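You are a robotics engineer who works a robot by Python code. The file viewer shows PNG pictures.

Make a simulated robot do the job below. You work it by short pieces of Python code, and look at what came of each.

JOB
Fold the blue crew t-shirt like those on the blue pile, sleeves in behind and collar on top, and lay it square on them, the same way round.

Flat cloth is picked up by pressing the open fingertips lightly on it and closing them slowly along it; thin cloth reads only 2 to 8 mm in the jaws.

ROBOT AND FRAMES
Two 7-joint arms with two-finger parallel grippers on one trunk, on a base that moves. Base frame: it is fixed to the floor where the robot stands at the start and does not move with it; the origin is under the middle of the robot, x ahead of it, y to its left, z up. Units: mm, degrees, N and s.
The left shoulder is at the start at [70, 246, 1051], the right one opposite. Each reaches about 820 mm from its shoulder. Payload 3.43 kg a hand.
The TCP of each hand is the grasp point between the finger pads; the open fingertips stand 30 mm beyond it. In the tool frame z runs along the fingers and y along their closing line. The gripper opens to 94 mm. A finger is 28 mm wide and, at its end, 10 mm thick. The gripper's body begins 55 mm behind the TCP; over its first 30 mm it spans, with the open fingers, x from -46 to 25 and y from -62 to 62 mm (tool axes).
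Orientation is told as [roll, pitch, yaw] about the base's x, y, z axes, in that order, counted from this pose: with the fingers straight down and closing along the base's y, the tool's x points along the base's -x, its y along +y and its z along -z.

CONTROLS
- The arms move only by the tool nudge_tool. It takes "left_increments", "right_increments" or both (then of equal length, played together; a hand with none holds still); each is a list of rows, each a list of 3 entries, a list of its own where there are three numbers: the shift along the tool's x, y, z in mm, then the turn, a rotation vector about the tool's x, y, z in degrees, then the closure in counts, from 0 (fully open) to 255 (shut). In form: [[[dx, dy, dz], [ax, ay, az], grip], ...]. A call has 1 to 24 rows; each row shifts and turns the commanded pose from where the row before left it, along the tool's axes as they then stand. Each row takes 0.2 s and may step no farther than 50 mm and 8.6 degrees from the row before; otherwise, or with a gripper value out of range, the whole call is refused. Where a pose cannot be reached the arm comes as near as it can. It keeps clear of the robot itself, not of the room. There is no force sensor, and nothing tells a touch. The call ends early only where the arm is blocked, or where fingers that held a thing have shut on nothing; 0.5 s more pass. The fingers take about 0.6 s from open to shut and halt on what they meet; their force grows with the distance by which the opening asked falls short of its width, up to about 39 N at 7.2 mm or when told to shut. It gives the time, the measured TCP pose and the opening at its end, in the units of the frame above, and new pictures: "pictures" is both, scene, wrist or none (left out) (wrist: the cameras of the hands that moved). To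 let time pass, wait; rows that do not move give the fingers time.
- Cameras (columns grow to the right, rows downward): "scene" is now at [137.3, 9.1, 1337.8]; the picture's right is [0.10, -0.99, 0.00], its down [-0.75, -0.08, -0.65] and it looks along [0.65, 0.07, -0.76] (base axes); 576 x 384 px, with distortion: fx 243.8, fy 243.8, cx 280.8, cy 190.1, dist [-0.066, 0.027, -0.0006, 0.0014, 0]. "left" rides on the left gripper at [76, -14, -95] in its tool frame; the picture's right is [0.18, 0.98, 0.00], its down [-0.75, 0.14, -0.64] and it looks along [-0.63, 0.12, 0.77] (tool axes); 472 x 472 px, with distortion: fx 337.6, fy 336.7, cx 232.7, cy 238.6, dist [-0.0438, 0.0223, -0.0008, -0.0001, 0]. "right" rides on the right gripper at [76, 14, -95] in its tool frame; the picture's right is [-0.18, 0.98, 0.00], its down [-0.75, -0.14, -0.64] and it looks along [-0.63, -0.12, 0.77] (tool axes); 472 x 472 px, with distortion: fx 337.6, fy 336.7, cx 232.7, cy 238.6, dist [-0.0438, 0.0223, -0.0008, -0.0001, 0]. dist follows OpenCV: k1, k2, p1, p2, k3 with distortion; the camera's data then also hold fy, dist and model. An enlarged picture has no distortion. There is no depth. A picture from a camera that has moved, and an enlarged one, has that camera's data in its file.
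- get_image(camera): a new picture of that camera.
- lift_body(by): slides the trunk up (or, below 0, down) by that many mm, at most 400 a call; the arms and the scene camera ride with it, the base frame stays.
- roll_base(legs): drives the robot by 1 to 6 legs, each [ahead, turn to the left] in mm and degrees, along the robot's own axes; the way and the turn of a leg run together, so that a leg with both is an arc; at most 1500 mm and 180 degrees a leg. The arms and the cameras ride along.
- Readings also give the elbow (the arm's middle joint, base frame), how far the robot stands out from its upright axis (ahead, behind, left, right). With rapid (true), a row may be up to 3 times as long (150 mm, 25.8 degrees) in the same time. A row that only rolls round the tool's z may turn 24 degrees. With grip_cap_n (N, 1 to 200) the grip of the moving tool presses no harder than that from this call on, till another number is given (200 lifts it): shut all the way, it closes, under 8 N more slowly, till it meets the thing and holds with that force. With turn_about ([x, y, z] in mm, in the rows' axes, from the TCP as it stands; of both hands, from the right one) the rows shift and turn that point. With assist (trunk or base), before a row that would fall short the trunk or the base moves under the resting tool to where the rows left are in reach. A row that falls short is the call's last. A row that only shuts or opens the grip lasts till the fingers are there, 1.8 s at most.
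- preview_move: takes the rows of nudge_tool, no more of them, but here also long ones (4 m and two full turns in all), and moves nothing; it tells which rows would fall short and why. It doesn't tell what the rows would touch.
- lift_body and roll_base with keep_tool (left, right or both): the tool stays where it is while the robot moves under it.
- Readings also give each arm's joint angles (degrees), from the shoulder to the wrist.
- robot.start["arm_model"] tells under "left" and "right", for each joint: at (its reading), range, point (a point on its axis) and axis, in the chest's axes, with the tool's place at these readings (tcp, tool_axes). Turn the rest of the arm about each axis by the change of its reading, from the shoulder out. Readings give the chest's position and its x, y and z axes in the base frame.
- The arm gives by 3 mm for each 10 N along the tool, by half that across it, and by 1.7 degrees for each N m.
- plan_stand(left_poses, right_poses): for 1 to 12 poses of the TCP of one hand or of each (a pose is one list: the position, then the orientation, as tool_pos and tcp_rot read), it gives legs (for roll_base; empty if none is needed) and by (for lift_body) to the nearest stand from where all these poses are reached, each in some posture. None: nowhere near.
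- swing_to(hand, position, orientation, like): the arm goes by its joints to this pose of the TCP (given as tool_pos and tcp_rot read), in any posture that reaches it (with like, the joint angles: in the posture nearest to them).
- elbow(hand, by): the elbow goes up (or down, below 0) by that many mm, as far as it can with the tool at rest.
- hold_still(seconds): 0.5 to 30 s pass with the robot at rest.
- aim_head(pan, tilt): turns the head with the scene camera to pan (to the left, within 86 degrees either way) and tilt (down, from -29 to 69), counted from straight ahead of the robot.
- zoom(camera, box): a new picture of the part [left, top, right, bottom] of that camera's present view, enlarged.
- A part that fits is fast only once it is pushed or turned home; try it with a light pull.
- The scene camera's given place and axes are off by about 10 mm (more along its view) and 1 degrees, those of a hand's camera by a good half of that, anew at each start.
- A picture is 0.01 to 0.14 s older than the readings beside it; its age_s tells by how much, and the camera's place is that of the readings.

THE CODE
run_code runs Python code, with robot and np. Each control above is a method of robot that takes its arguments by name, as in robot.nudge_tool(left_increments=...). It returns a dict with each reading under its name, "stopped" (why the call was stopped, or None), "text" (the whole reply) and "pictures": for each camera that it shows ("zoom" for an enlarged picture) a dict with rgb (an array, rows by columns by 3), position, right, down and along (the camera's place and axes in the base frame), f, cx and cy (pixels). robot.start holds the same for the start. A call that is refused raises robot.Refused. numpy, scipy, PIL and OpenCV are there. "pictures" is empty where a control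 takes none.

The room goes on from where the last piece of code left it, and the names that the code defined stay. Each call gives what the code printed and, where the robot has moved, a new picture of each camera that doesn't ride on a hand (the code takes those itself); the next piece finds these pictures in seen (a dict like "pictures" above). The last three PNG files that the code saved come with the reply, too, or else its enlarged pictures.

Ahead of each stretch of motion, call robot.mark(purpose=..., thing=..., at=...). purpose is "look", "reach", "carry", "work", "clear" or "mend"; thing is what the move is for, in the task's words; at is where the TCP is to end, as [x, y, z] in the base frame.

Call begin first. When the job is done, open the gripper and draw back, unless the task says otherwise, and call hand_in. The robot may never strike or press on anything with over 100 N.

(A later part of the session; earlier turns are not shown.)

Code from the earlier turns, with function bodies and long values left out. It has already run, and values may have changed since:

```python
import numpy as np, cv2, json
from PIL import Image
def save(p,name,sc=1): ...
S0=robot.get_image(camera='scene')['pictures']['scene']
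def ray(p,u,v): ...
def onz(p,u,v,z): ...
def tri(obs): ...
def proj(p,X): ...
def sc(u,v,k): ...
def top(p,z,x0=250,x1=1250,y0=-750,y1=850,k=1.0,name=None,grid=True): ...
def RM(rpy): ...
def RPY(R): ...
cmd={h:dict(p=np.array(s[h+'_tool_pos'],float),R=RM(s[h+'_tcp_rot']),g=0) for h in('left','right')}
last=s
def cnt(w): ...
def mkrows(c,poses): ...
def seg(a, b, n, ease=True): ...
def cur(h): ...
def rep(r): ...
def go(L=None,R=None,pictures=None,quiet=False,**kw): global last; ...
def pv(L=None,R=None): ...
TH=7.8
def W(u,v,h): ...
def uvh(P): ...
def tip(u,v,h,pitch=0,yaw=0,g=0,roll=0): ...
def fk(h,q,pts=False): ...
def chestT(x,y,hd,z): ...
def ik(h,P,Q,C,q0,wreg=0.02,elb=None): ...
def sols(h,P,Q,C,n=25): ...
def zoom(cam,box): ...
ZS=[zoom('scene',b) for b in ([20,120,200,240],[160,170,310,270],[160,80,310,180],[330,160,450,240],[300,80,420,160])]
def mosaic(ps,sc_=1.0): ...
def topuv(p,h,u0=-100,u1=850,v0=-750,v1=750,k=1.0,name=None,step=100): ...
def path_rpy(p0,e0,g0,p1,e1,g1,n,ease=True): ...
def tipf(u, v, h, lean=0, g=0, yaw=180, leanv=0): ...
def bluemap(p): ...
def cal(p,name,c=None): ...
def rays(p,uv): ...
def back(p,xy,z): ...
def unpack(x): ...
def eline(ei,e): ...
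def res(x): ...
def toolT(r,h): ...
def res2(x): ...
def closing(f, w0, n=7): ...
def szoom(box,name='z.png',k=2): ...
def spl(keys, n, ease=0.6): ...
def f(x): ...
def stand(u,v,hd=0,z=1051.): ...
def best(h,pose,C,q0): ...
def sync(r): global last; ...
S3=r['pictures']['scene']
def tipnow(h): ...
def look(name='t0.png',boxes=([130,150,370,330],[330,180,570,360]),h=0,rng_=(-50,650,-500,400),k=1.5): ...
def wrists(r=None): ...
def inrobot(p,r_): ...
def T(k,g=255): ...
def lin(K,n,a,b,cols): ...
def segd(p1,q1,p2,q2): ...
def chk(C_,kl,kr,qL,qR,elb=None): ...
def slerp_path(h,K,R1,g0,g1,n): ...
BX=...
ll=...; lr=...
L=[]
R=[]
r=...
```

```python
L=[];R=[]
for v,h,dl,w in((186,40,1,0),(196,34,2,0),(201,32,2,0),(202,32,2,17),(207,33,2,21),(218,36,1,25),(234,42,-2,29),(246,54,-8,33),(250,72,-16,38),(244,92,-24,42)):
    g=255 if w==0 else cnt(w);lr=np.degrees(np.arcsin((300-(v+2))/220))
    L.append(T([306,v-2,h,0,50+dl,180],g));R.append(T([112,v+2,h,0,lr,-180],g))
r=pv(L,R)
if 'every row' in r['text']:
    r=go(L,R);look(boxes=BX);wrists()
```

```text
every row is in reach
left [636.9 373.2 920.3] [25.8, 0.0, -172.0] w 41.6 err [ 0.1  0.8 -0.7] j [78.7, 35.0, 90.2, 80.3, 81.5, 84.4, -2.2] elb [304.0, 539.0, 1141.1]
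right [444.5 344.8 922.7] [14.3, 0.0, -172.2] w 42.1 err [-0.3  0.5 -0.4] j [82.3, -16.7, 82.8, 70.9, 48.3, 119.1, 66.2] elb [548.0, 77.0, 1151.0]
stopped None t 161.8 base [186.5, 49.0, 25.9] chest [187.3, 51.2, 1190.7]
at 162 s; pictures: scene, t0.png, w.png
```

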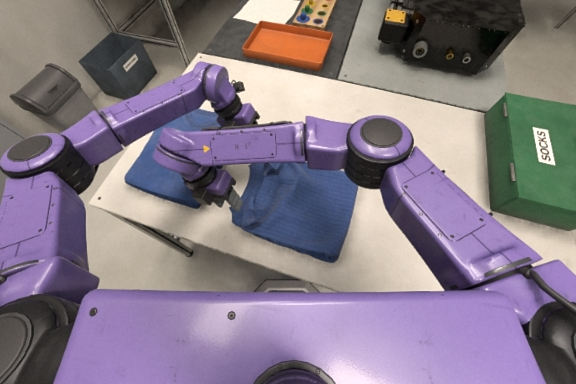

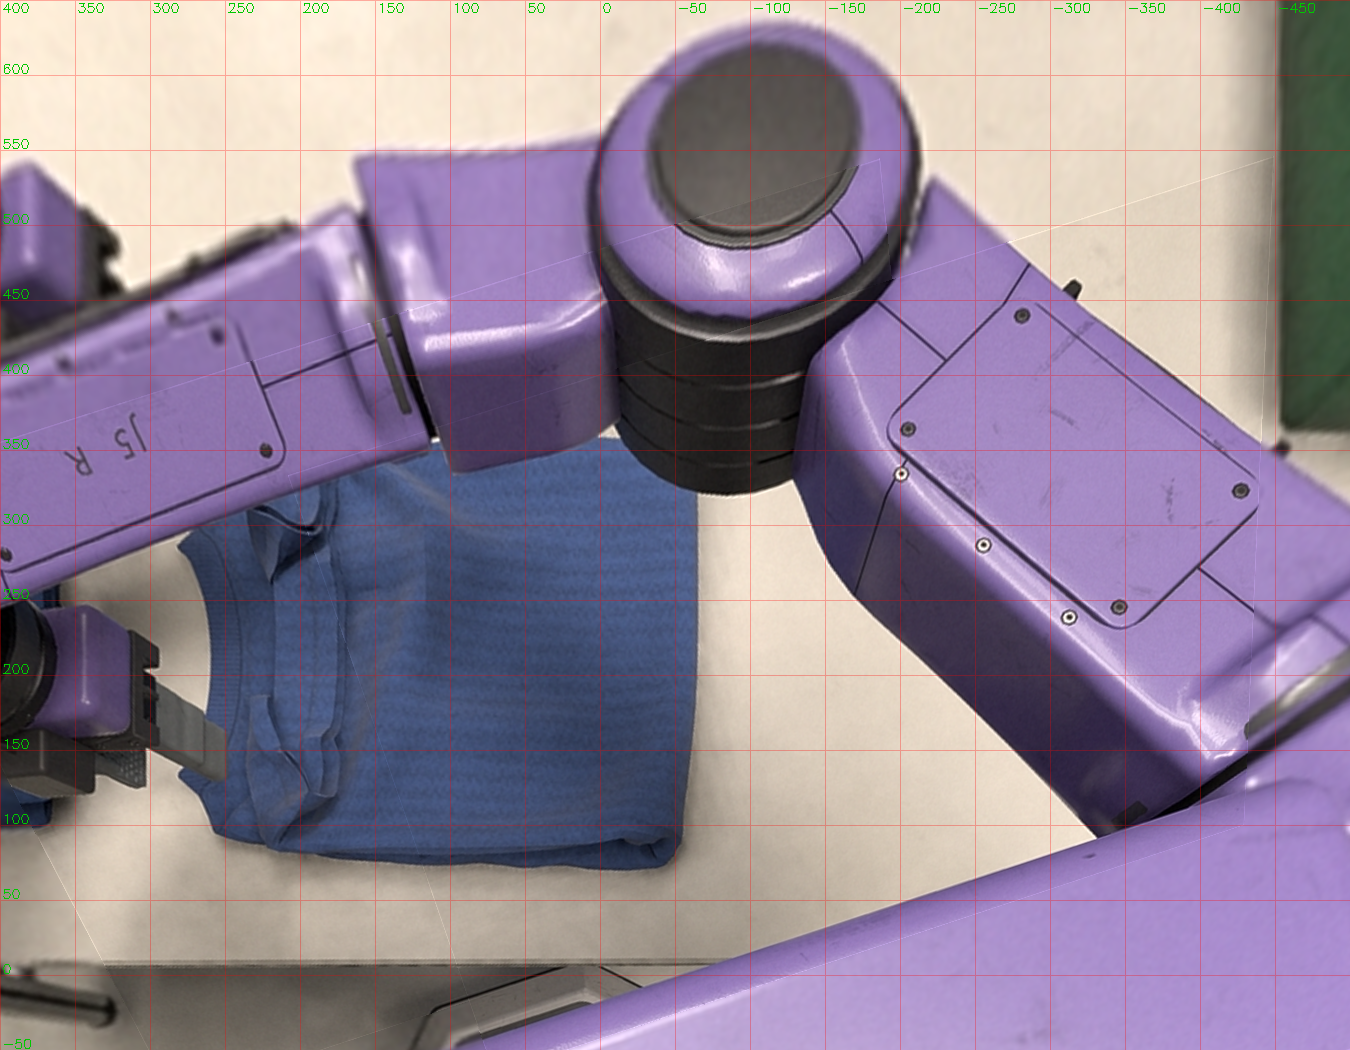

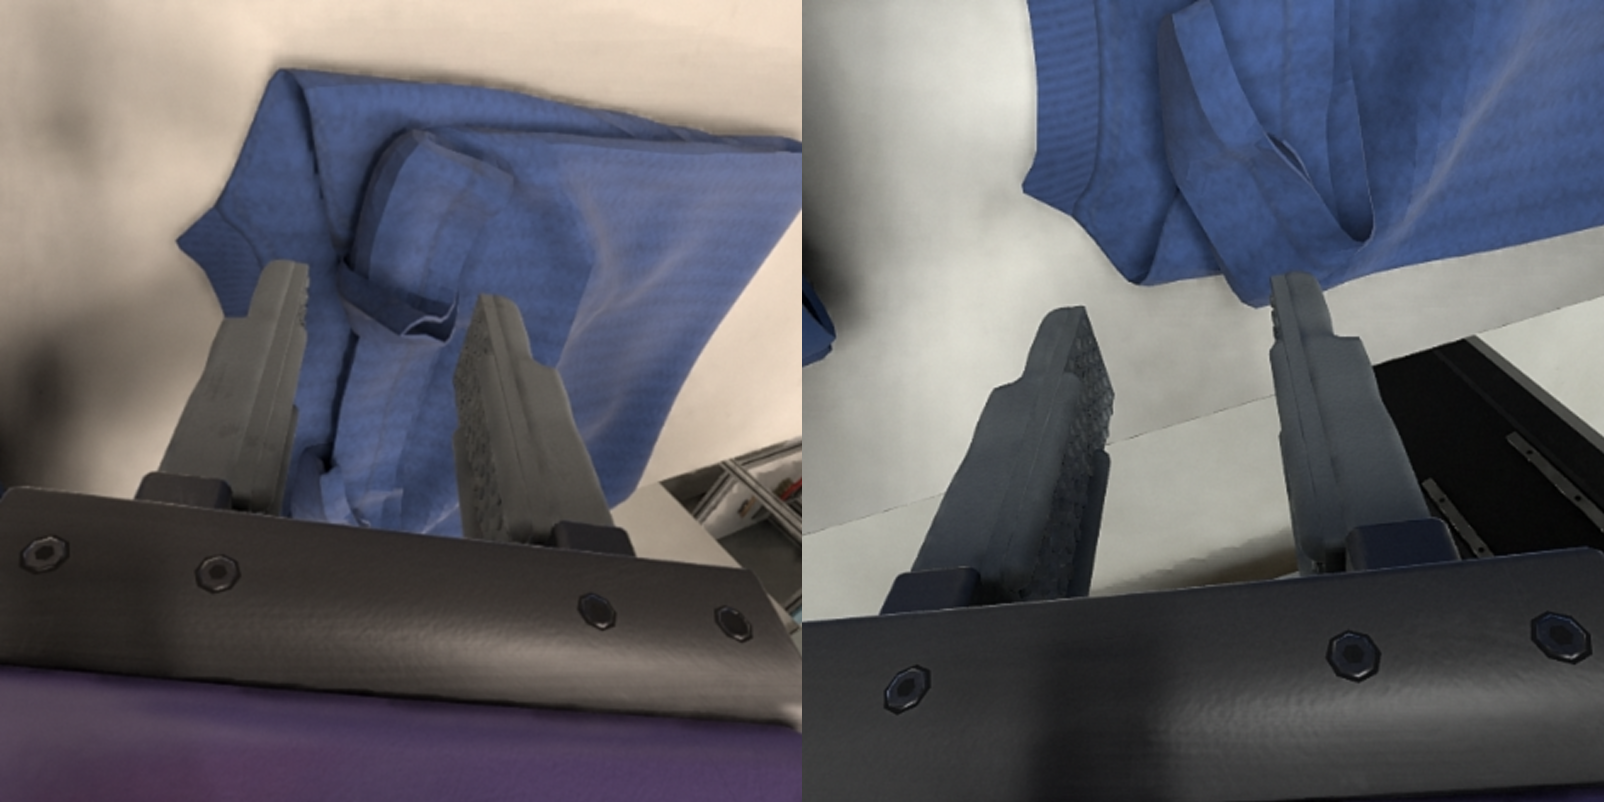

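```python
print('legs',uvh(onz(cal(S0,'scene'),143,321,0)),uvh(onz(cal(S0,'scene'),405,314,0)))
def to_fold():
    a=[*tipnow('left'),26];KL=spl([a,[305,120,95,10],[304,0,80,-4],[303,-48,45,-8]],12,0.5)
    b=[*tipnow('right'),14];KR=spl([b,[115,120,95,6],[117,0,80,-4],[118,-42,45,-8]],12,0.5)
    return [T([k[0],k[1],k[2],0,k[3],180],cnt(44)) for k in KL],[T([k[0],k[1],k[2],0,k[3],-180],cnt(44)) for k in KR]
L,R=to_fold()
r=pv(L+[T([303,-48,6,0,-8,180])],R+[T([118,-42,6,0,-8,-180])])
for c_,b_,hd in((-290,470,0),(-290,400,12),(-270,320,22),(-250,240,30),(-230,160,38)):
    print(c_,b_,hd);ql=[105,35,52,80,30,60,100];qr=[105,35,52,80,30,60,-40]
    for u_,h_,l_ in((490,360,-45),(410,328,-45),(312,265,-45),(220,185,-45),(118,63,-48),(80,80,-40)): ql,qr=chk(stand(c_,b_,hd,1250),[u_,585,h_,l_,0,270],[u_,400,h_,l_,0,-90],ql,qr,0)
```

```text
legs [  44.9  684.1 -802. ] [  43.6 -652.5 -802. ]
left hand would fall short: row 11, 12, 13 (row 11: joint 2 at its end (1 is at the shoulder); short by 11.0 mm and 1.0 degrees; no clear posture reaches the last pose from here; with assist the robot looks for a place from which the rows are in reach)
right hand would fall short: row 11, 12 (row 11: joint 4 at its end (1 is at the shoulder); short by 11.0 mm and 1.0 degrees; another posture of the arm reaches the last pose; with assist the robot looks for a place from which the rows are in reach)
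-290 470 0
[ 88.  17. 106.  58.  28.  80. 110.] 0.0 [ 88.   9. 108.  53.  24.  82. -69.] 0.0 gap 185 wr [624. 115.  68.] [624. -70.  68.]
[ 89.  32.  97.  87.  27.  85. 126.] 0.0 [ 89.  24.  97.  83.  24.  87. -53.] 0.0 gap 185 wr [544. 115.  36.] [544. -70.  36.]
[ 91.  42.  85. 112.  19.  86. 144.] 0.0 [ 91.  34.  85. 108.  18.  90. -35.] 0.0 gap 185 wr [446. 115. -27.] [446. -70. -27.]
[ 93.  44.  67. 128.   6.  88. 163.] 0.0 [ 92.  34.  69. 123.   6.  92. -15.] 0.0 gap 185 wr [ 354.  115. -107.] [ 354.  -70. -107.]
[ 69.  41.  58. 129. -32. 101. 172.] 0.3 [ 95.  10.  39. 125.  -9.  99.  22.] 0.0 gap 185 wr [ 245.  115. -238.] [ 245.  -70. -238.]
[ 76.  41.  56. 137. -21. 103. 172.] 0.2 [ 94.  17.  45. 132.  -3.  99.  15.] 0.0 gap 185 wr [ 229.  115. -199.] [ 229.  -70. -199.]
-290 400 12
[ 87.  -3. 121.  33.  25.  73.  92.] 0.0 [ 88.  22. 105.  65.  20.  90. -61.] 0.0 gap 185 wr [649.  51.  68.] [ 611. -130.   68.]
[ 89.  20.  97.  75.  35.  75. 117.] 0.0 [ 89.  33.  97.  90.  18.  96. -48.] 0.0 gap 185 wr [571.  68.  36.] [ 533. -113.   36.]
[ 91.  35.  85. 103.  27.  75. 137.] 0.0 [ 91.  39.  85. 112.  12. 101. -31.] 0.0 gap 185 wr [475.  88. -27.] [437. -93. -27.]
[ 93.  41.  68. 121.  13.  74. 158.] 0.0 [ 92.  35.  68. 125.   3. 104. -11.] 0.0 gap 185 wr [ 385.  107. -107.] [ 347.  -74. -107.]
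[ 74.  43.  57. 126. -24.  82. 172.] 0.3 [ 94.   5.  40. 123.  -1. 106.  28.] 0.0 gap 185 wr [ 278.  130. -238.] [ 239.  -51. -238.]
[ 84.  43.  52. 134. -12.  83. 172.] 0.1 [ 94.  11.  47. 130.   3. 106.  22.] 0.0 gap 185 wr [ 262.  133. -199.] [ 224.  -47. -199.]
-270 320 22
[ 98. -15.  76.  11.  89.  57.  80.] 7.8 [ 89.  29. 104.  74.  14. 100. -56.] 0.0 gap 185 wr [652.  22.  65.] [ 590. -152.   68.]
[ 89.  15.  97.  67.  43.  68. 107.] 0.0 [ 89.  36.  97.  95.  11. 107. -45.] 0.0 gap 185 wr [585.  49.  36.] [ 516. -122.   36.]
[ 91.  33.  85.  98.  36.  65. 129.] 0.0 [ 91.  38.  85. 114.   7. 113. -28.] 0.0 gap 185 wr [495.  86. -27.] [425. -86. -27.]
[ 93.  42.  69. 117.  20.  61. 151.] 0.0 [ 92.  30.  69. 123.   2. 116.  -8.] 0.0 gap 185 wr [ 409.  120. -107.] [ 340.  -51. -107.]
[ 78.  48.  55. 124. -19.  63. 172.] 0.2 [ 94.  -2.  43. 118.  10. 110.  33.] 0.0 gap 185 wr [ 308.  162. -238.] [ 238.  -10. -238.]
[ 93.  47.  45. 132.  -6.  64. 172.] 0.0 [ 94.   3.  50. 124.  13. 111.  29.] 0.0 gap 185 wr [ 293.  168. -199.] [ 223.   -4. -199.]
-250 240 30
[ 97. -16.  77.  11.  94.  55.  71.] 27.7 [ 89.  30. 103.  76.   8. 107. -53.] 0.0 gap 182 wr [650.  17.  60.] [ 586. -154.   68.]
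[89. 10. 98. 57. 53. 63. 94.] 0.0 [ 89.  35.  97.  95.   6. 116. -43.] 0.0 gap 185 wr [609.  46.  36.] [ 517. -114.   36.]
[ 91.  31.  85.  91.  47.  56. 117.] 0.0 [ 91.  34.  85. 110.   4. 122. -27.] 0.0 gap 185 wr [524.  95. -27.] [432. -65. -27.]
[ 93.  43.  69. 111.  31.  48. 140.] 0.0 [ 92.  24.  70. 117.   4. 123.  -5.] 0.0 gap 185 wr [ 445.  142. -107.] [ 352.  -19. -107.]
[ 83.  51.  53. 119. -12.  44. 172.] 0.2 [ 94.  -9.  45. 109.  21. 109.  34.] 0.0 gap 185 wr [ 350.  196. -238.] [ 257.   36. -238.]
[ 96.  53.  44. 127.   3.  46. 164.] 0.0 [ 94.  -4.  53. 114.  23. 111.  31.] 0.0 gap 185 wr [ 336.  204. -199.] [ 243.   44. -199.]
-230 160 38
[ 96. -17.  79.  11.  99.  52.  63.] 57.2 [ 88.  30. 104.  74.   3. 114. -52.] 0.0 gap 174 wr [648.   9.  53.] [ 593. -158.   68.]
[ 89.  -1. 104.  36.  63.  61.  72.] 0.0 [ 89.  32.  97.  91.   2. 123. -42.] 0.0 gap 184 wr [643.  37.  36.] [ 530. -109.   36.]
[ 91.  26.  85.  79.  62.  49. 100.] 0.0 [ 91.  29.  85. 104.   1. 128. -26.] 0.0 gap 185 wr [566.  97. -27.] [452. -49. -27.]
[ 92.  40.  70. 100.  49.  37. 122.] 0.0 [ 92.  18.  71. 108.   7. 127.  -4.] 0.0 gap 185 wr [ 494.  154. -107.] [ 380.    8. -107.]
[ 88.  48.  51. 109.  -4.  26. 172.] 0.1 [ 94. -14.  46.  97.  31. 107.  34.] 0.0 gap 185 wr [ 407.  221. -238.] [ 293.   76. -238.]
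[ 96.  53.  47. 116.  22.  29. 148.] 0.0 [ 94.  -9.  54. 102.  32. 109.  31.] 0.0 gap 185 wr [ 394.  231. -199.] [ 281.   85. -199.]
at 162 s; pictures: scene
```

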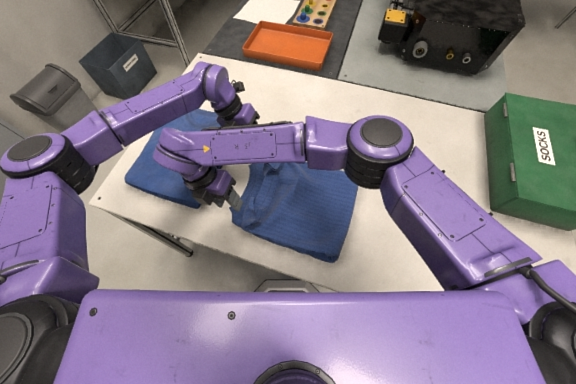

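```python
c_,b_=-262,270
for hd in(-45,-52):
    print('pick',hd);ql=[105,35,52,80,90,80,20];qr=[105,35,52,80,90,80,0]
    for z_,kl,kr in((1191,[303,-48,6,0,-8,180],[118,-42,6,0,-8,-180]),(1191,[303,-10,130,0,-20,180],[118,-4,130,0,-20,-180]),(1191,[303,40,260,0,-30,180],[118,46,260,0,-30,-180]),(1191,[303,70,385,0,-40,180],[118,76,385,0,-40,-180]),(1250,[303,70,385,0,-40,180],[118,76,385,0,-40,-180])):
        ql,qr=chk(stand(c_,b_,hd,z_),kl,kr,ql,qr,0)
for hd in(22,27):
  for z_ in(1191,1250):
    print('place',hd,z_);ql=[105,35,52,80,30,60,100];qr=[105,35,52,80,30,60,-40]
    for u_,h_,l_ in((490,360,-55),(410,328,-50),(220,185,-45),(118,63,-45),(80,80,-38)): ql,qr=chk(stand(c_,b_,hd,z_),[u_,585,h_,l_,0,270],[u_,400,h_,l_,0,-90],ql,qr,0)
save(ZS[0],'z1.png',2)
Image.fromarray(cv2.resize(S3['rgb'][160:310,0:180].astype(np.uint8),None,fx=6,fy=6,interpolation=cv2.INTER_CUBIC)).save('z2.png')
```

```text
pick -45
[ 95.  -5.  11.  40. 142.  74.  40.] 0.0 [93.  0. 55. 71. 97. 66. -3.] 0.0 gap 160 wr [ 646.  153. -165.] [ 511.   26. -165.]
[ 92.  16.  75.  50.  53. 124.  34.] 0.0 [91. 11. 80. 78. 87. 88. -8.] 0.0 gap 174 wr [651. 148. -52.] [516.  22. -52.]
[104.  20.  74.  56.  26. 164.   3.] 0.2 [ 89.   9. 102.  79.  80. 106.  -8.] 0.0 gap 173 wr [640. 159.  61.] [505.  33.  62.]
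[129.  -5.  10.  44.  76. 164. -24.] 0.6 [ 87.   0. 124.  71.  67. 127. -10.] 0.0 gap 133 wr [642. 158. 164.] [506.  32. 165.]
[122.   9.  39.  52.  53. 164.  -9.] 0.3 [ 88.   7. 110.  76.  83. 110.  -6.] 0.0 gap 159 wr [641. 158. 105.] [506.  32. 106.]
pick -52
[94. 21. 46. 57. 96. 78. 56.] 0.0 [ 94. -13.  50.  59. 109.  67. -13.] 0.0 gap 177 wr [ 623.  230. -165.] [ 504.   89. -165.]
[ 91.  32.  78.  64.  50. 125.  40.] 0.0 [ 91.  -1.  79.  67.  88.  90. -15.] 0.0 gap 180 wr [628. 226. -52.] [509.  84. -52.]
[106.  35.  73.  69.  27. 164.   9.] 0.2 [ 89.  -2. 102.  69.  77. 111. -15.] 0.0 gap 179 wr [616. 236.  61.] [497.  94.  62.]
[136.  13.  24.  60.  62. 164. -12.] 0.4 [ 86. -13. 129.  60.  53. 136. -21.] 0.0 gap 154 wr [617. 235. 164.] [498.  93. 165.]
[127.  24.  41.  66.  49. 164.  -1.] 0.3 [ 88.  -5. 112.  66.  78. 116. -14.] 0.0 gap 170 wr [617. 235. 105.] [498.  93. 106.]
place 22 1191
[ 86.  -1. 130.  38.  28.  65.  82.] 0.0 [ 88.  20. 110.  72.  -2. 104. -57.] 0.0 gap 185 wr [648.  78.  97.] [579. -94.  97.]
[ 88.  22. 106.  72.  40.  70. 101.] 0.0 [ 88.  25. 105.  89.  -1. 118. -53.] 0.0 gap 185 wr [585. 103.  80.] [516. -68.  80.]
[ 91.  54.  80. 121.  31.  63. 134.] 0.0 [ 91.  23.  81. 118.   1. 128. -21.] 0.0 gap 185 wr [421. 170. -48.] [351.  -2. -48.]
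[ 97.  59.  48. 132.  -2.  54. 165.] 0.0 [ 93.   2.  58. 117.   9. 119.  14.] 0.0 gap 185 wr [ 326.  208. -170.] [ 257.   37. -170.]
[ 98.  67.  52. 139.  12.  59. 149.] 0.0 [ 92.   4.  65. 121.  14. 121.  13.] 0.0 gap 185 wr [ 310.  215. -136.] [ 240.   43. -136.]
place 22 1250
[ 89.   6. 103.  42.  50.  52.  96.] 0.0 [ 89.  23.  98.  75.   6.  96. -45.] 0.0 gap 185 wr [648.  78.  38.] [579. -94.  38.]
[ 90.  24.  94.  74.  45.  59. 111.] 0.0 [ 90.  27.  94.  91.   5. 108. -40.] 0.0 gap 185 wr [585. 103.  21.] [516. -68.  21.]
[ 93.  51.  68. 118.  24.  54. 146.] 0.0 [ 92.  20.  70. 115.   5. 117.  -7.] 0.0 gap 185 wr [ 421.  170. -107.] [ 351.   -2. -107.]
[ 86.  55.  49. 124. -12.  53. 172.] 0.1 [ 94.  -7.  47. 110.  18. 105.  30.] 0.0 gap 185 wr [ 326.  208. -229.] [ 257.   37. -229.]
[ 97.  58.  41. 132.  -0.  54. 166.] 0.0 [ 93.  -4.  54. 115.  21. 107.  27.] 0.0 gap 185 wr [ 310.  215. -195.] [ 240.   43. -195.]
place 27 1191
[101. -15.  78.  11.  95.  49.  76.] 4.8 [ 88.  30. 109.  80.  -2. 108. -57.] 0.0 gap 184 wr [648.  23.  95.] [ 569. -144.   97.]
[ 88.  12. 108.  63.  41.  69.  97.] 0.0 [ 88.  34. 105.  95.  -2. 121. -53.] 0.0 gap 185 wr [592.  52.  80.] [ 508. -113.   80.]
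[ 91.  46.  81. 116.  33.  61. 132.] 0.0 [ 91.  30.  81. 122.  -2. 132. -21.] 0.0 gap 185 wr [434. 132. -48.] [350. -32. -48.]
[ 95.  52.  51. 128.   2.  52. 164.] 0.0 [ 93.   7.  57. 120.   8. 122.  16.] 0.0 gap 185 wr [ 343.  179. -170.] [ 259.   14. -170.]
[ 95.  59.  56. 135.  16.  58. 148.] 0.0 [ 93.   8.  64. 124.  13. 123.  15.] 0.0 gap 185 wr [ 327.  187. -136.] [ 243.   22. -136.]
place 27 1250
[ 86. -14. 135.  18.  31.  52.  76.] 0.1 [ 89.  32.  97.  82.   4. 100. -44.] 0.0 gap 185 wr [652.  21.  38.] [ 569. -144.   38.]
[ 89.  15.  95.  66.  48.  57. 107.] 0.0 [ 90.  36.  94.  97.   4. 111. -40.] 0.0 gap 185 wr [592.  52.  21.] [ 508. -113.   21.]
[ 93.  43.  69. 113.  27.  53. 144.] 0.0 [ 92.  26.  69. 119.   3. 120.  -6.] 0.0 gap 185 wr [ 434.  132. -107.] [ 350.  -32. -107.]
[ 87.  47.  50. 121.  -8.  51. 172.] 0.1 [ 94.  -3.  46. 113.  17. 107.  32.] 0.0 gap 185 wr [ 343.  179. -229.] [ 259.   14. -229.]
[ 96.  50.  45. 128.   4.  52. 165.] 0.0 [ 94.   0.  53. 118.  20. 109.  29.] 0.0 gap 185 wr [ 327.  187. -195.] [ 243.   22. -195.]
at 162 s; pictures: z1.png, z2.png
```

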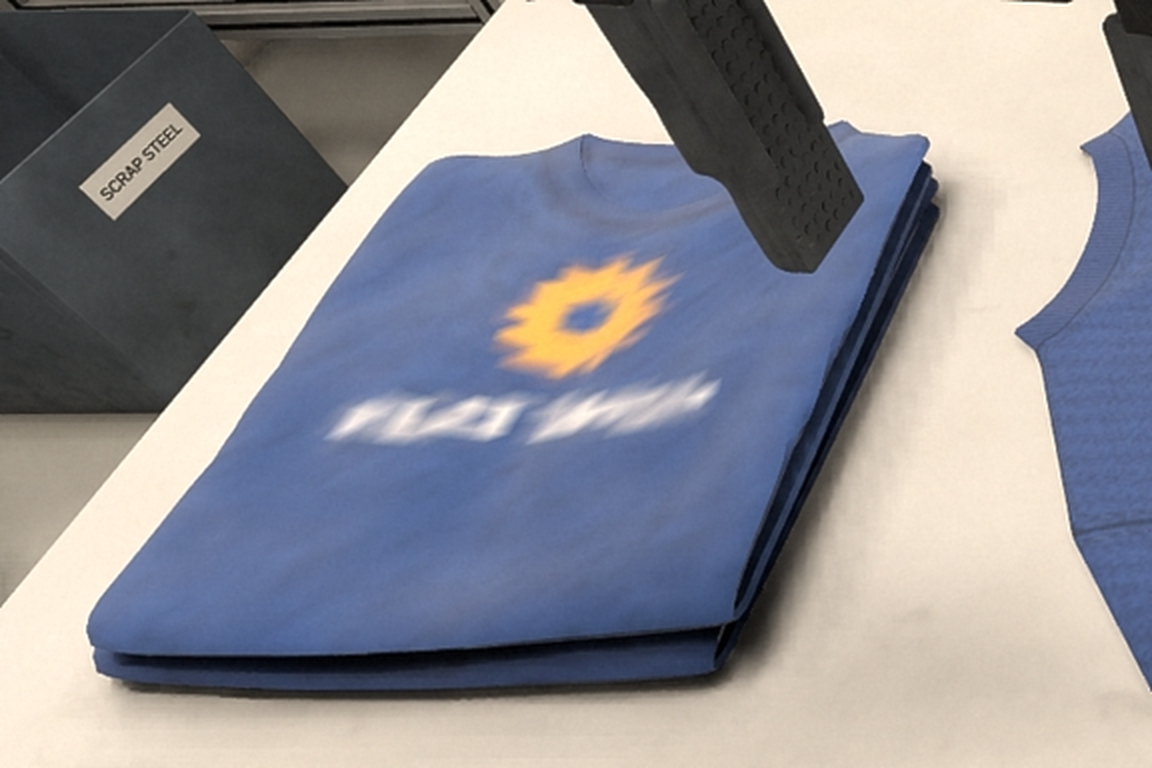

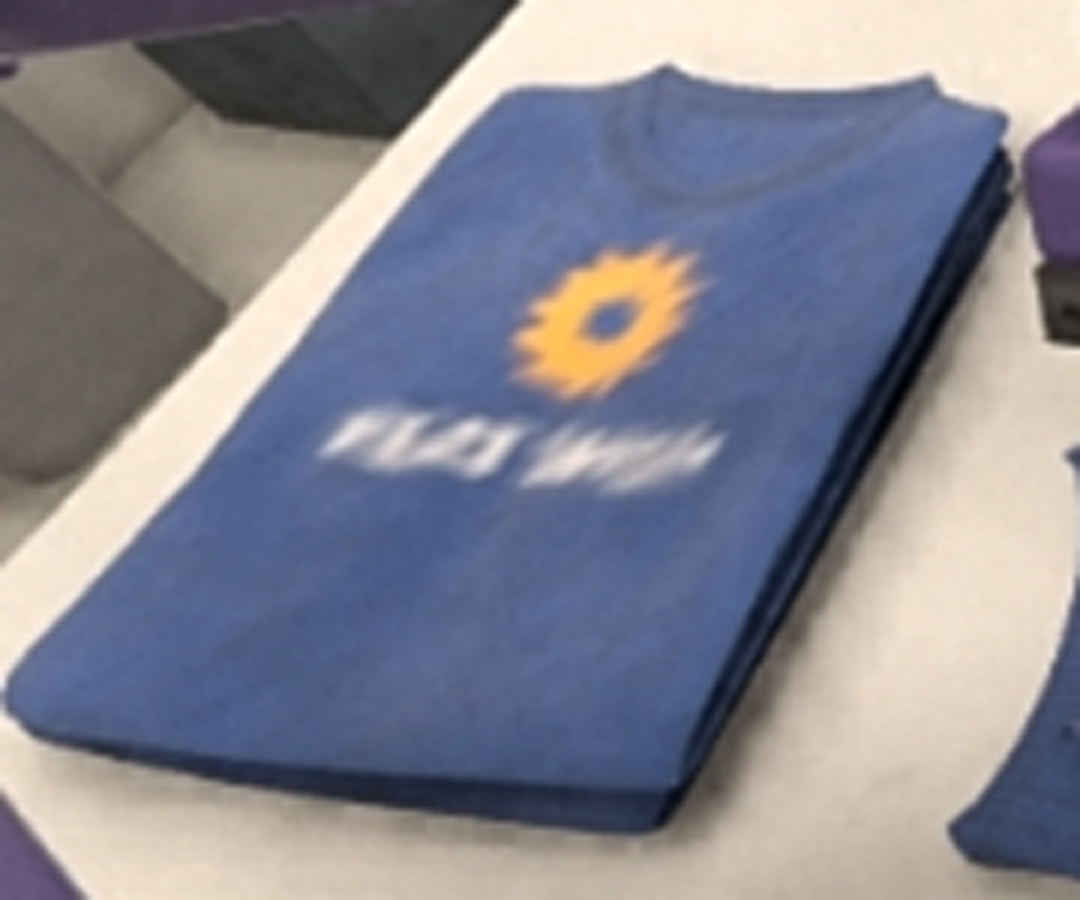

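```python
a=cal(ZS[0],'scene');b=cal(S3,'scene')
for nm,p1,p2 in(('collar L',(586,135),(669,64)),('collar R',(843,121),(930,74)),('near R',(737,615),(682,780)),('shoulder R',(928,141),(1005,120)),('shoulder L',(440,158),(512,90)),('near L',(88,630),(3,695)),('logo',(590,315),(610,319)),('bottom near R',(714,670),(660,828))):
    q=sc(*p2,6);X,e=tri([(a,*sc(*p1,2)),(b,q[0],q[1]+160)]);print(nm,uvh(X),e)
x,y,hd=last['robot x, y, heading'];p0=uvh([x,y,0]);tgt=np.array([-262,270.]);d=tgt-p0[:2]
chord=np.degrees(np.arctan2(-d[1],-d[0]));fin=-49;turn=2*(fin-chord);arc=np.linalg.norm(d)*np.radians(turn/2)/np.sin(np.radians(turn/2))
legs=[[0,float(chord-turn/2-(hd-TH))],[-float(arc),float(turn)]];print(p0,chord,legs,last['stands out'])
legs2=[[0,float(chord-(hd-TH))],[-float(np.linalg.norm(d)),0],[0,float(fin-chord)]];print(legs2)
```

```text
collar L [461.8 573.4  13.4] [0.5, 0.5]
collar R [468.1 426.8  13.9] [0.5, 0.5]
near R [115.1 352.6  23.4] [0.6, 0.6]
shoulder R [427.5 360.5  29.5] [1.2, 1.2]
shoulder L [419.8 624.8  31.8] [0.6, 0.6]
near L [113.4 619.5  27.9] [0.3, 0.3]
logo [295.7 491.   28.5] [1.2, 1.2]
bottom near R [103.7 369.8  -1.1] [0.4, 0.4]
[-184.    -4.2 -802. ] -74.12086111436844 [[0, -117.34172222873687], [-294.4208654912221, 50.241722228736876]] [660.0, 270.0, 460.0, 310.0]
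[[0, -92.22086111436843], [-285.07830503214376, 0], [0, 25.120861114368438]]
at 162 s; pictures: none, as the robot has not moved
```

```python
robot.mark(purpose='reach',thing='folded blue t-shirt, fold end',at=[float(x) for x in T([303,-48,6,0,-8,180])[0]])
r=robot.roll_base(legs=[[0,-92],[-285,0],[0,25]]);rep(r);sync(r)
print(uvh([*r['robot x, y, heading'][:2],0]),tipnow('left'),tipnow('right'),RPY(cmd['left']['R']),RPY(cmd['right']['R']))
BX=([200,120,400,260],);look(boxes=BX)
```

```text
left [543.   24.9 921.2] [25.8, 0.1, 120.8] w 41.6 err [ -93.8 -347.5    0.2] j [78.8, 35.2, 90.1, 80.7, 81.5, 84.3, -2.1] elb [568.0, 397.0, 1142.0]
right [441.8 190.  922.9] [14.3, 0.0, 120.6] w 42.1 err [  -3.  -154.3   -0.2] j [82.3, -16.6, 82.8, 71.2, 48.3, 119.1, 66.3] elb [236.0, -10.0, 1151.0]
stopped None t 169.3 base [73.2, 312.8, -41.2] chest [71.9, 313.2, 1190.7]
[-260.4  272.6 -802. ] [153.9 -81.6  92.2] [81.3 98.  91.8] [ 25.8   0.1 120.8] [ 14.3  -0.  120.6]
at 169 s; pictures: scene, t0.png
```

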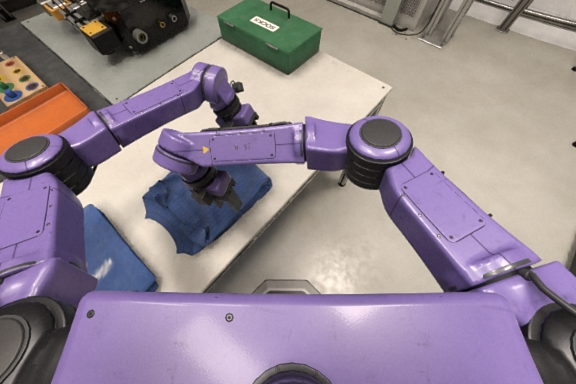

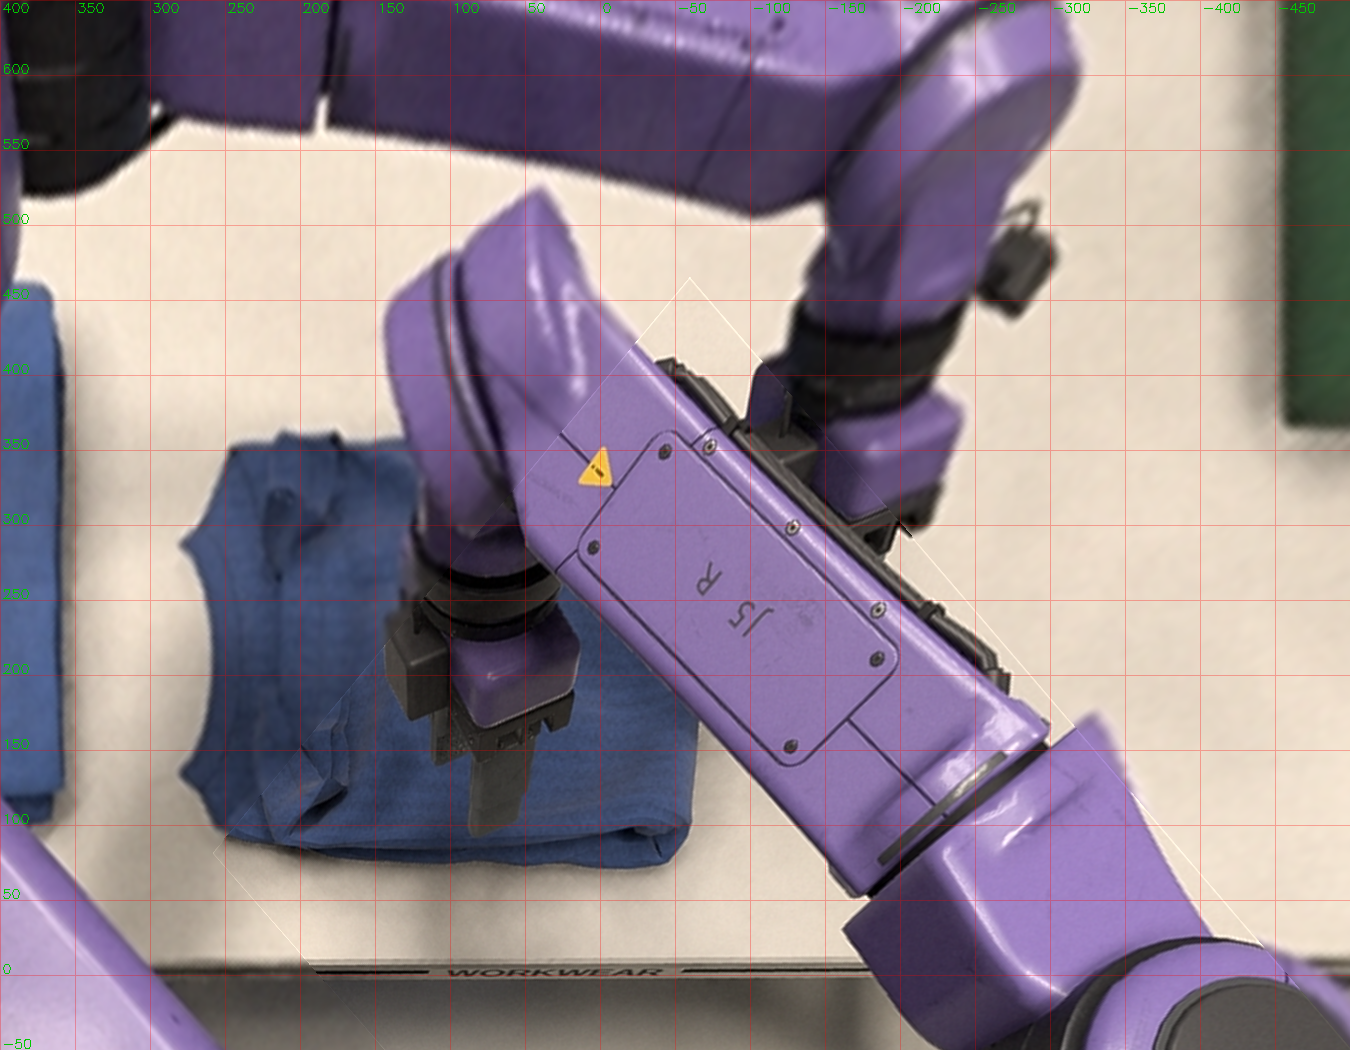

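```python
n=11;a=tipnow('left');b=tipnow('right');m0=(a+b)/2;m1=np.array([212,-46,50.]);d0=a-b
an0=np.arctan2(d0[1],d0[0]);an1=np.arctan2(-6,186);KL=[];KR=[]
for i in range(1,n+1):
    t=i/n;te=0.6*t+0.4*(0.5-0.5*np.cos(np.pi*t));an=an0+(an1-an0)*t;rr=(np.linalg.norm(d0[:2])*(1-t)+186*t)/2
    m=m0+(m1-m0)*np.array([te,te,te**2]);e=np.array([np.cos(an),np.sin(an),0])*rr;KL.append(m+e);KR.append(m-e)
L=slerp_path('left',KL,T([0,0,0,0,-8,180])[1],cmd['left']['g'],cnt(46),n);R=slerp_path('right',KR,T([0,0,0,0,-8,-180])[1],cmd['right']['g'],cnt(46),n)
r=pv(L+[T([305,-49,6,0,-8,180])],R+[T([119,-43,6,0,-8,-180])])
if 'every row' in r['text']:
    r=go(L,R);ps=wrists();P5=ps
    topuv(cal(ps[0],'left'),12,220,400,-150,70,3,name='t1.png',step=20);topuv(cal(ps[1],'right'),12,40,220,-150,70,3,name='t2.png',step=20)
```

```text
every row is in reach
left [677.9  66.7 881.7] [-8.1, 0.2, -172.1] w 44.5 err [ 0.3 -0.1 -0. ] j [84.9, 23.1, 75.7, 53.9, 64.1, 98.5, 49.8] elb [552.0, 337.0, 1159.0]
right [491.9  47.6 881.8] [-8.1, 0.0, -172.2] w 45.2 err [-0.7  0.1  0.1] j [79.1, 3.0, 83.8, 68.6, 62.5, 92.5, -11.3] elb [186.0, -95.0, 1133.0]
stopped None t 172.2 base [73.2, 312.8, -41.2] chest [72.0, 313.4, 1190.7]
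at 172 s; pictures: scene, w.png, t1.png, t2.png
```

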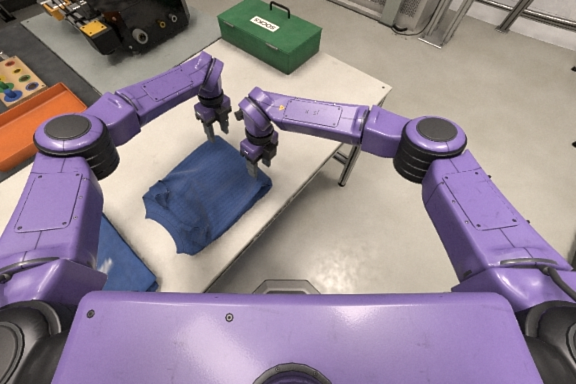

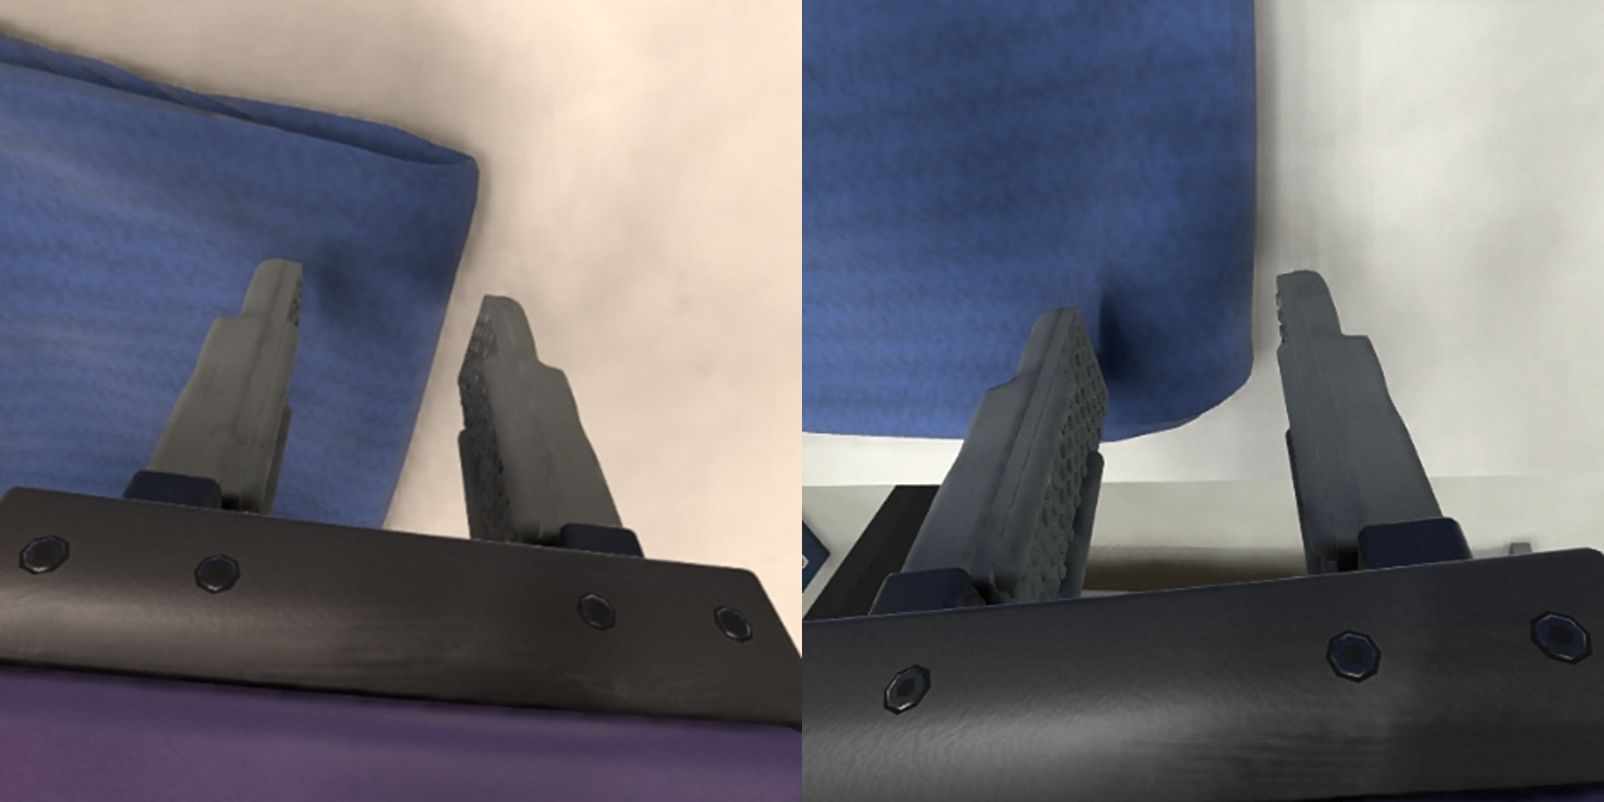

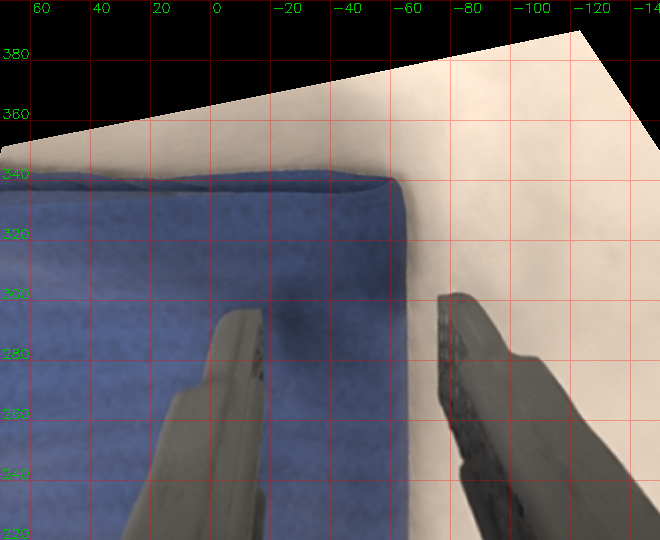

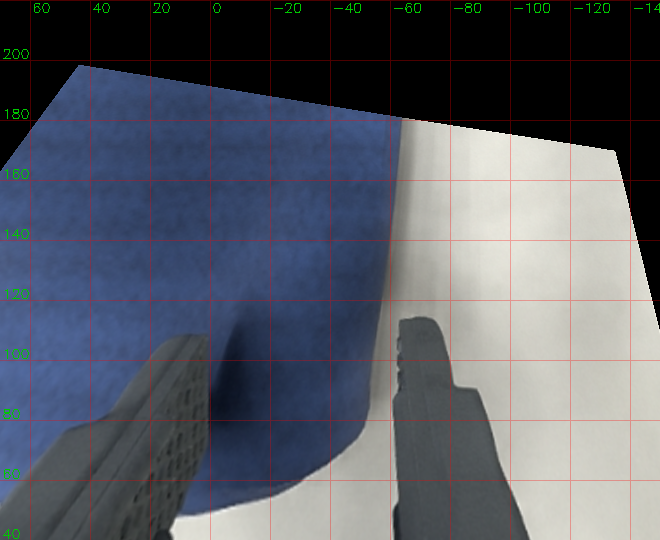

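```python
hs=(38,24,13,7,6,6)
L=[T([305,-50,h,0,-8,180],cnt(46)) for h in hs];R=[T([120,-44,h,0,-8,-180],cnt(46)) for h in hs]
r=go(L,R);wrists();
```

```text
left [677.9  66.3 838.6] [-8.1, 0.2, -172.1] w 44.5 err [0.1 0.5 0.9] j [80.0, 20.1, 75.9, 48.0, 64.5, 94.1, 49.7] elb [542.0, 326.0, 1135.0]
right [494.1  47.1 838.3] [-8.0, 0.1, -172.3] w 45.2 err [0.5 0.5 0.6] j [74.8, 0.8, 82.3, 63.2, 61.7, 88.3, -12.1] elb [189.0, -82.0, 1111.0]
stopped None t 173.7 base [73.2, 312.8, -41.2] chest [71.8, 313.6, 1190.7]
at 174 s; pictures: scene, w.png
```

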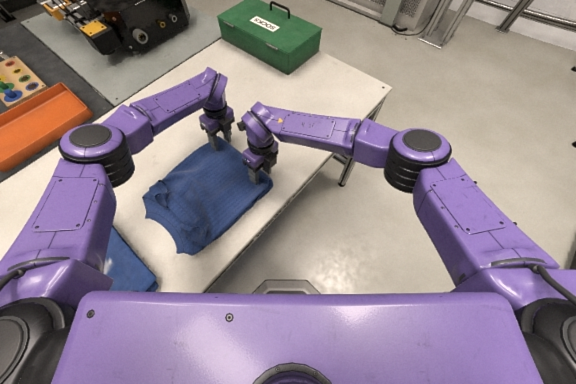

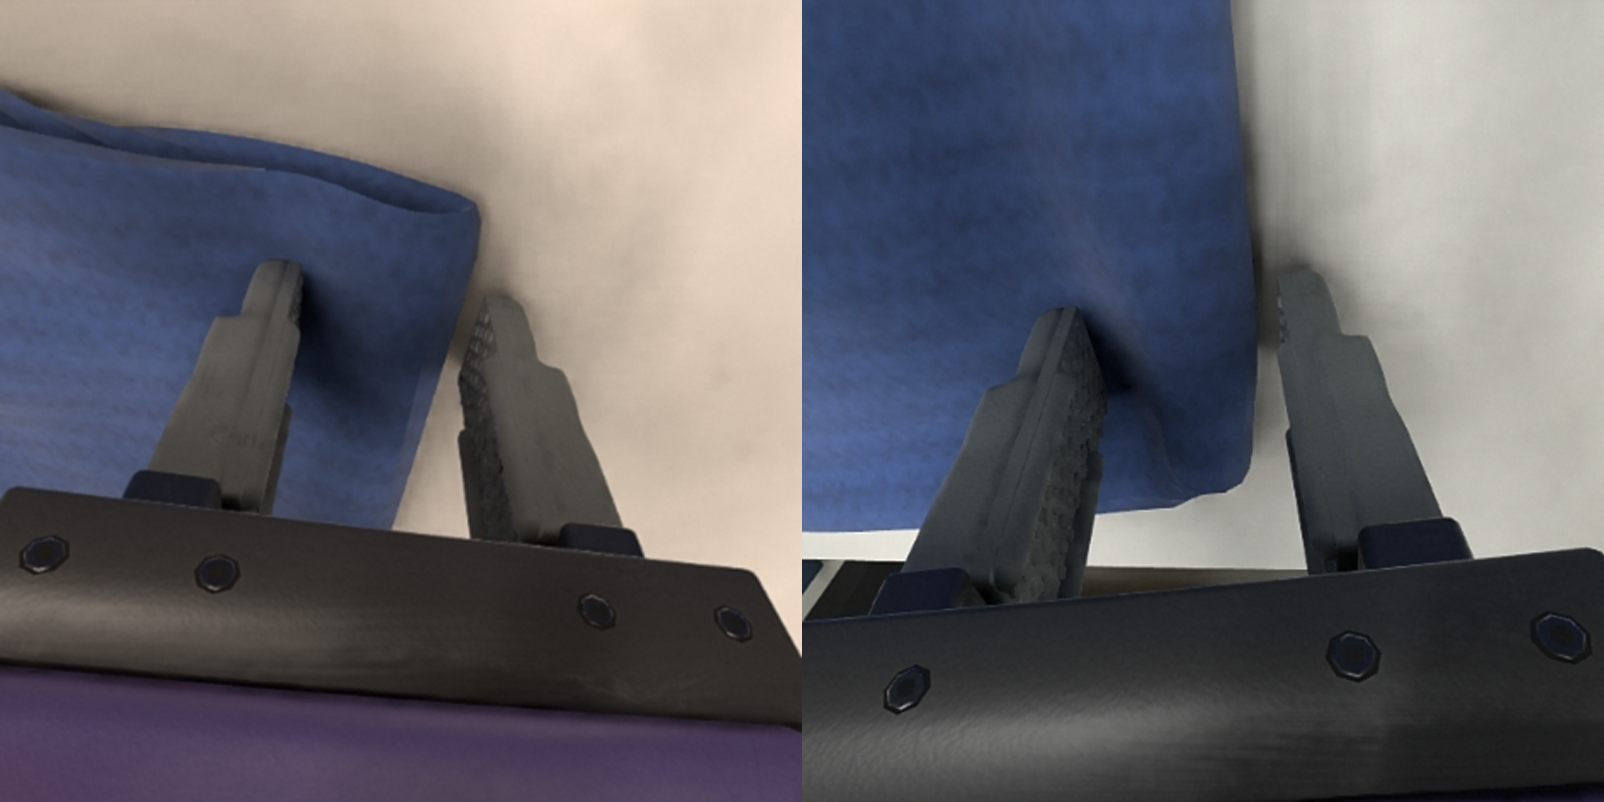

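```python
L=closing(lambda t:T([305,-50+9*t,5.7+1.8*t,0,-8,180]),45,6);R=closing(lambda t:T([120,-44+9*t,5.7+1.8*t,0,-8,-180]),45,6)
for v,h,l in((0,10,-6),(2,28,-2),(6,52,3)):
    L.append(T([305,-41+v,7.5+h,0,l,180]));R.append(T([120,-35+v,7.5+h,0,l,-180]))
r=go(L,R);wrists();szoom([130,110,330,270])
```

```text
left [674.9  86.2 892. ] [3.0, 0.2, -172.1] w 7.6 err [-0.  -0.2  0.5] j [84.2, 37.6, 80.7, 73.3, 63.8, 87.3, 59.8] elb [572.0, 407.0, 1161.0]
right [490.9  67.3 891.2] [2.7, 0.0, -172.2] w 7.4 err [ 0.1  0.1 -0.3] j [83.7, -1.1, 79.0, 72.9, 56.2, 94.5, -2.0] elb [201.0, -80.0, 1153.0]
stopped None t 176.8 base [73.2, 312.8, -41.2] chest [72.3, 313.2, 1190.7]
at 178 s; pictures: scene, w.png, z.png
```

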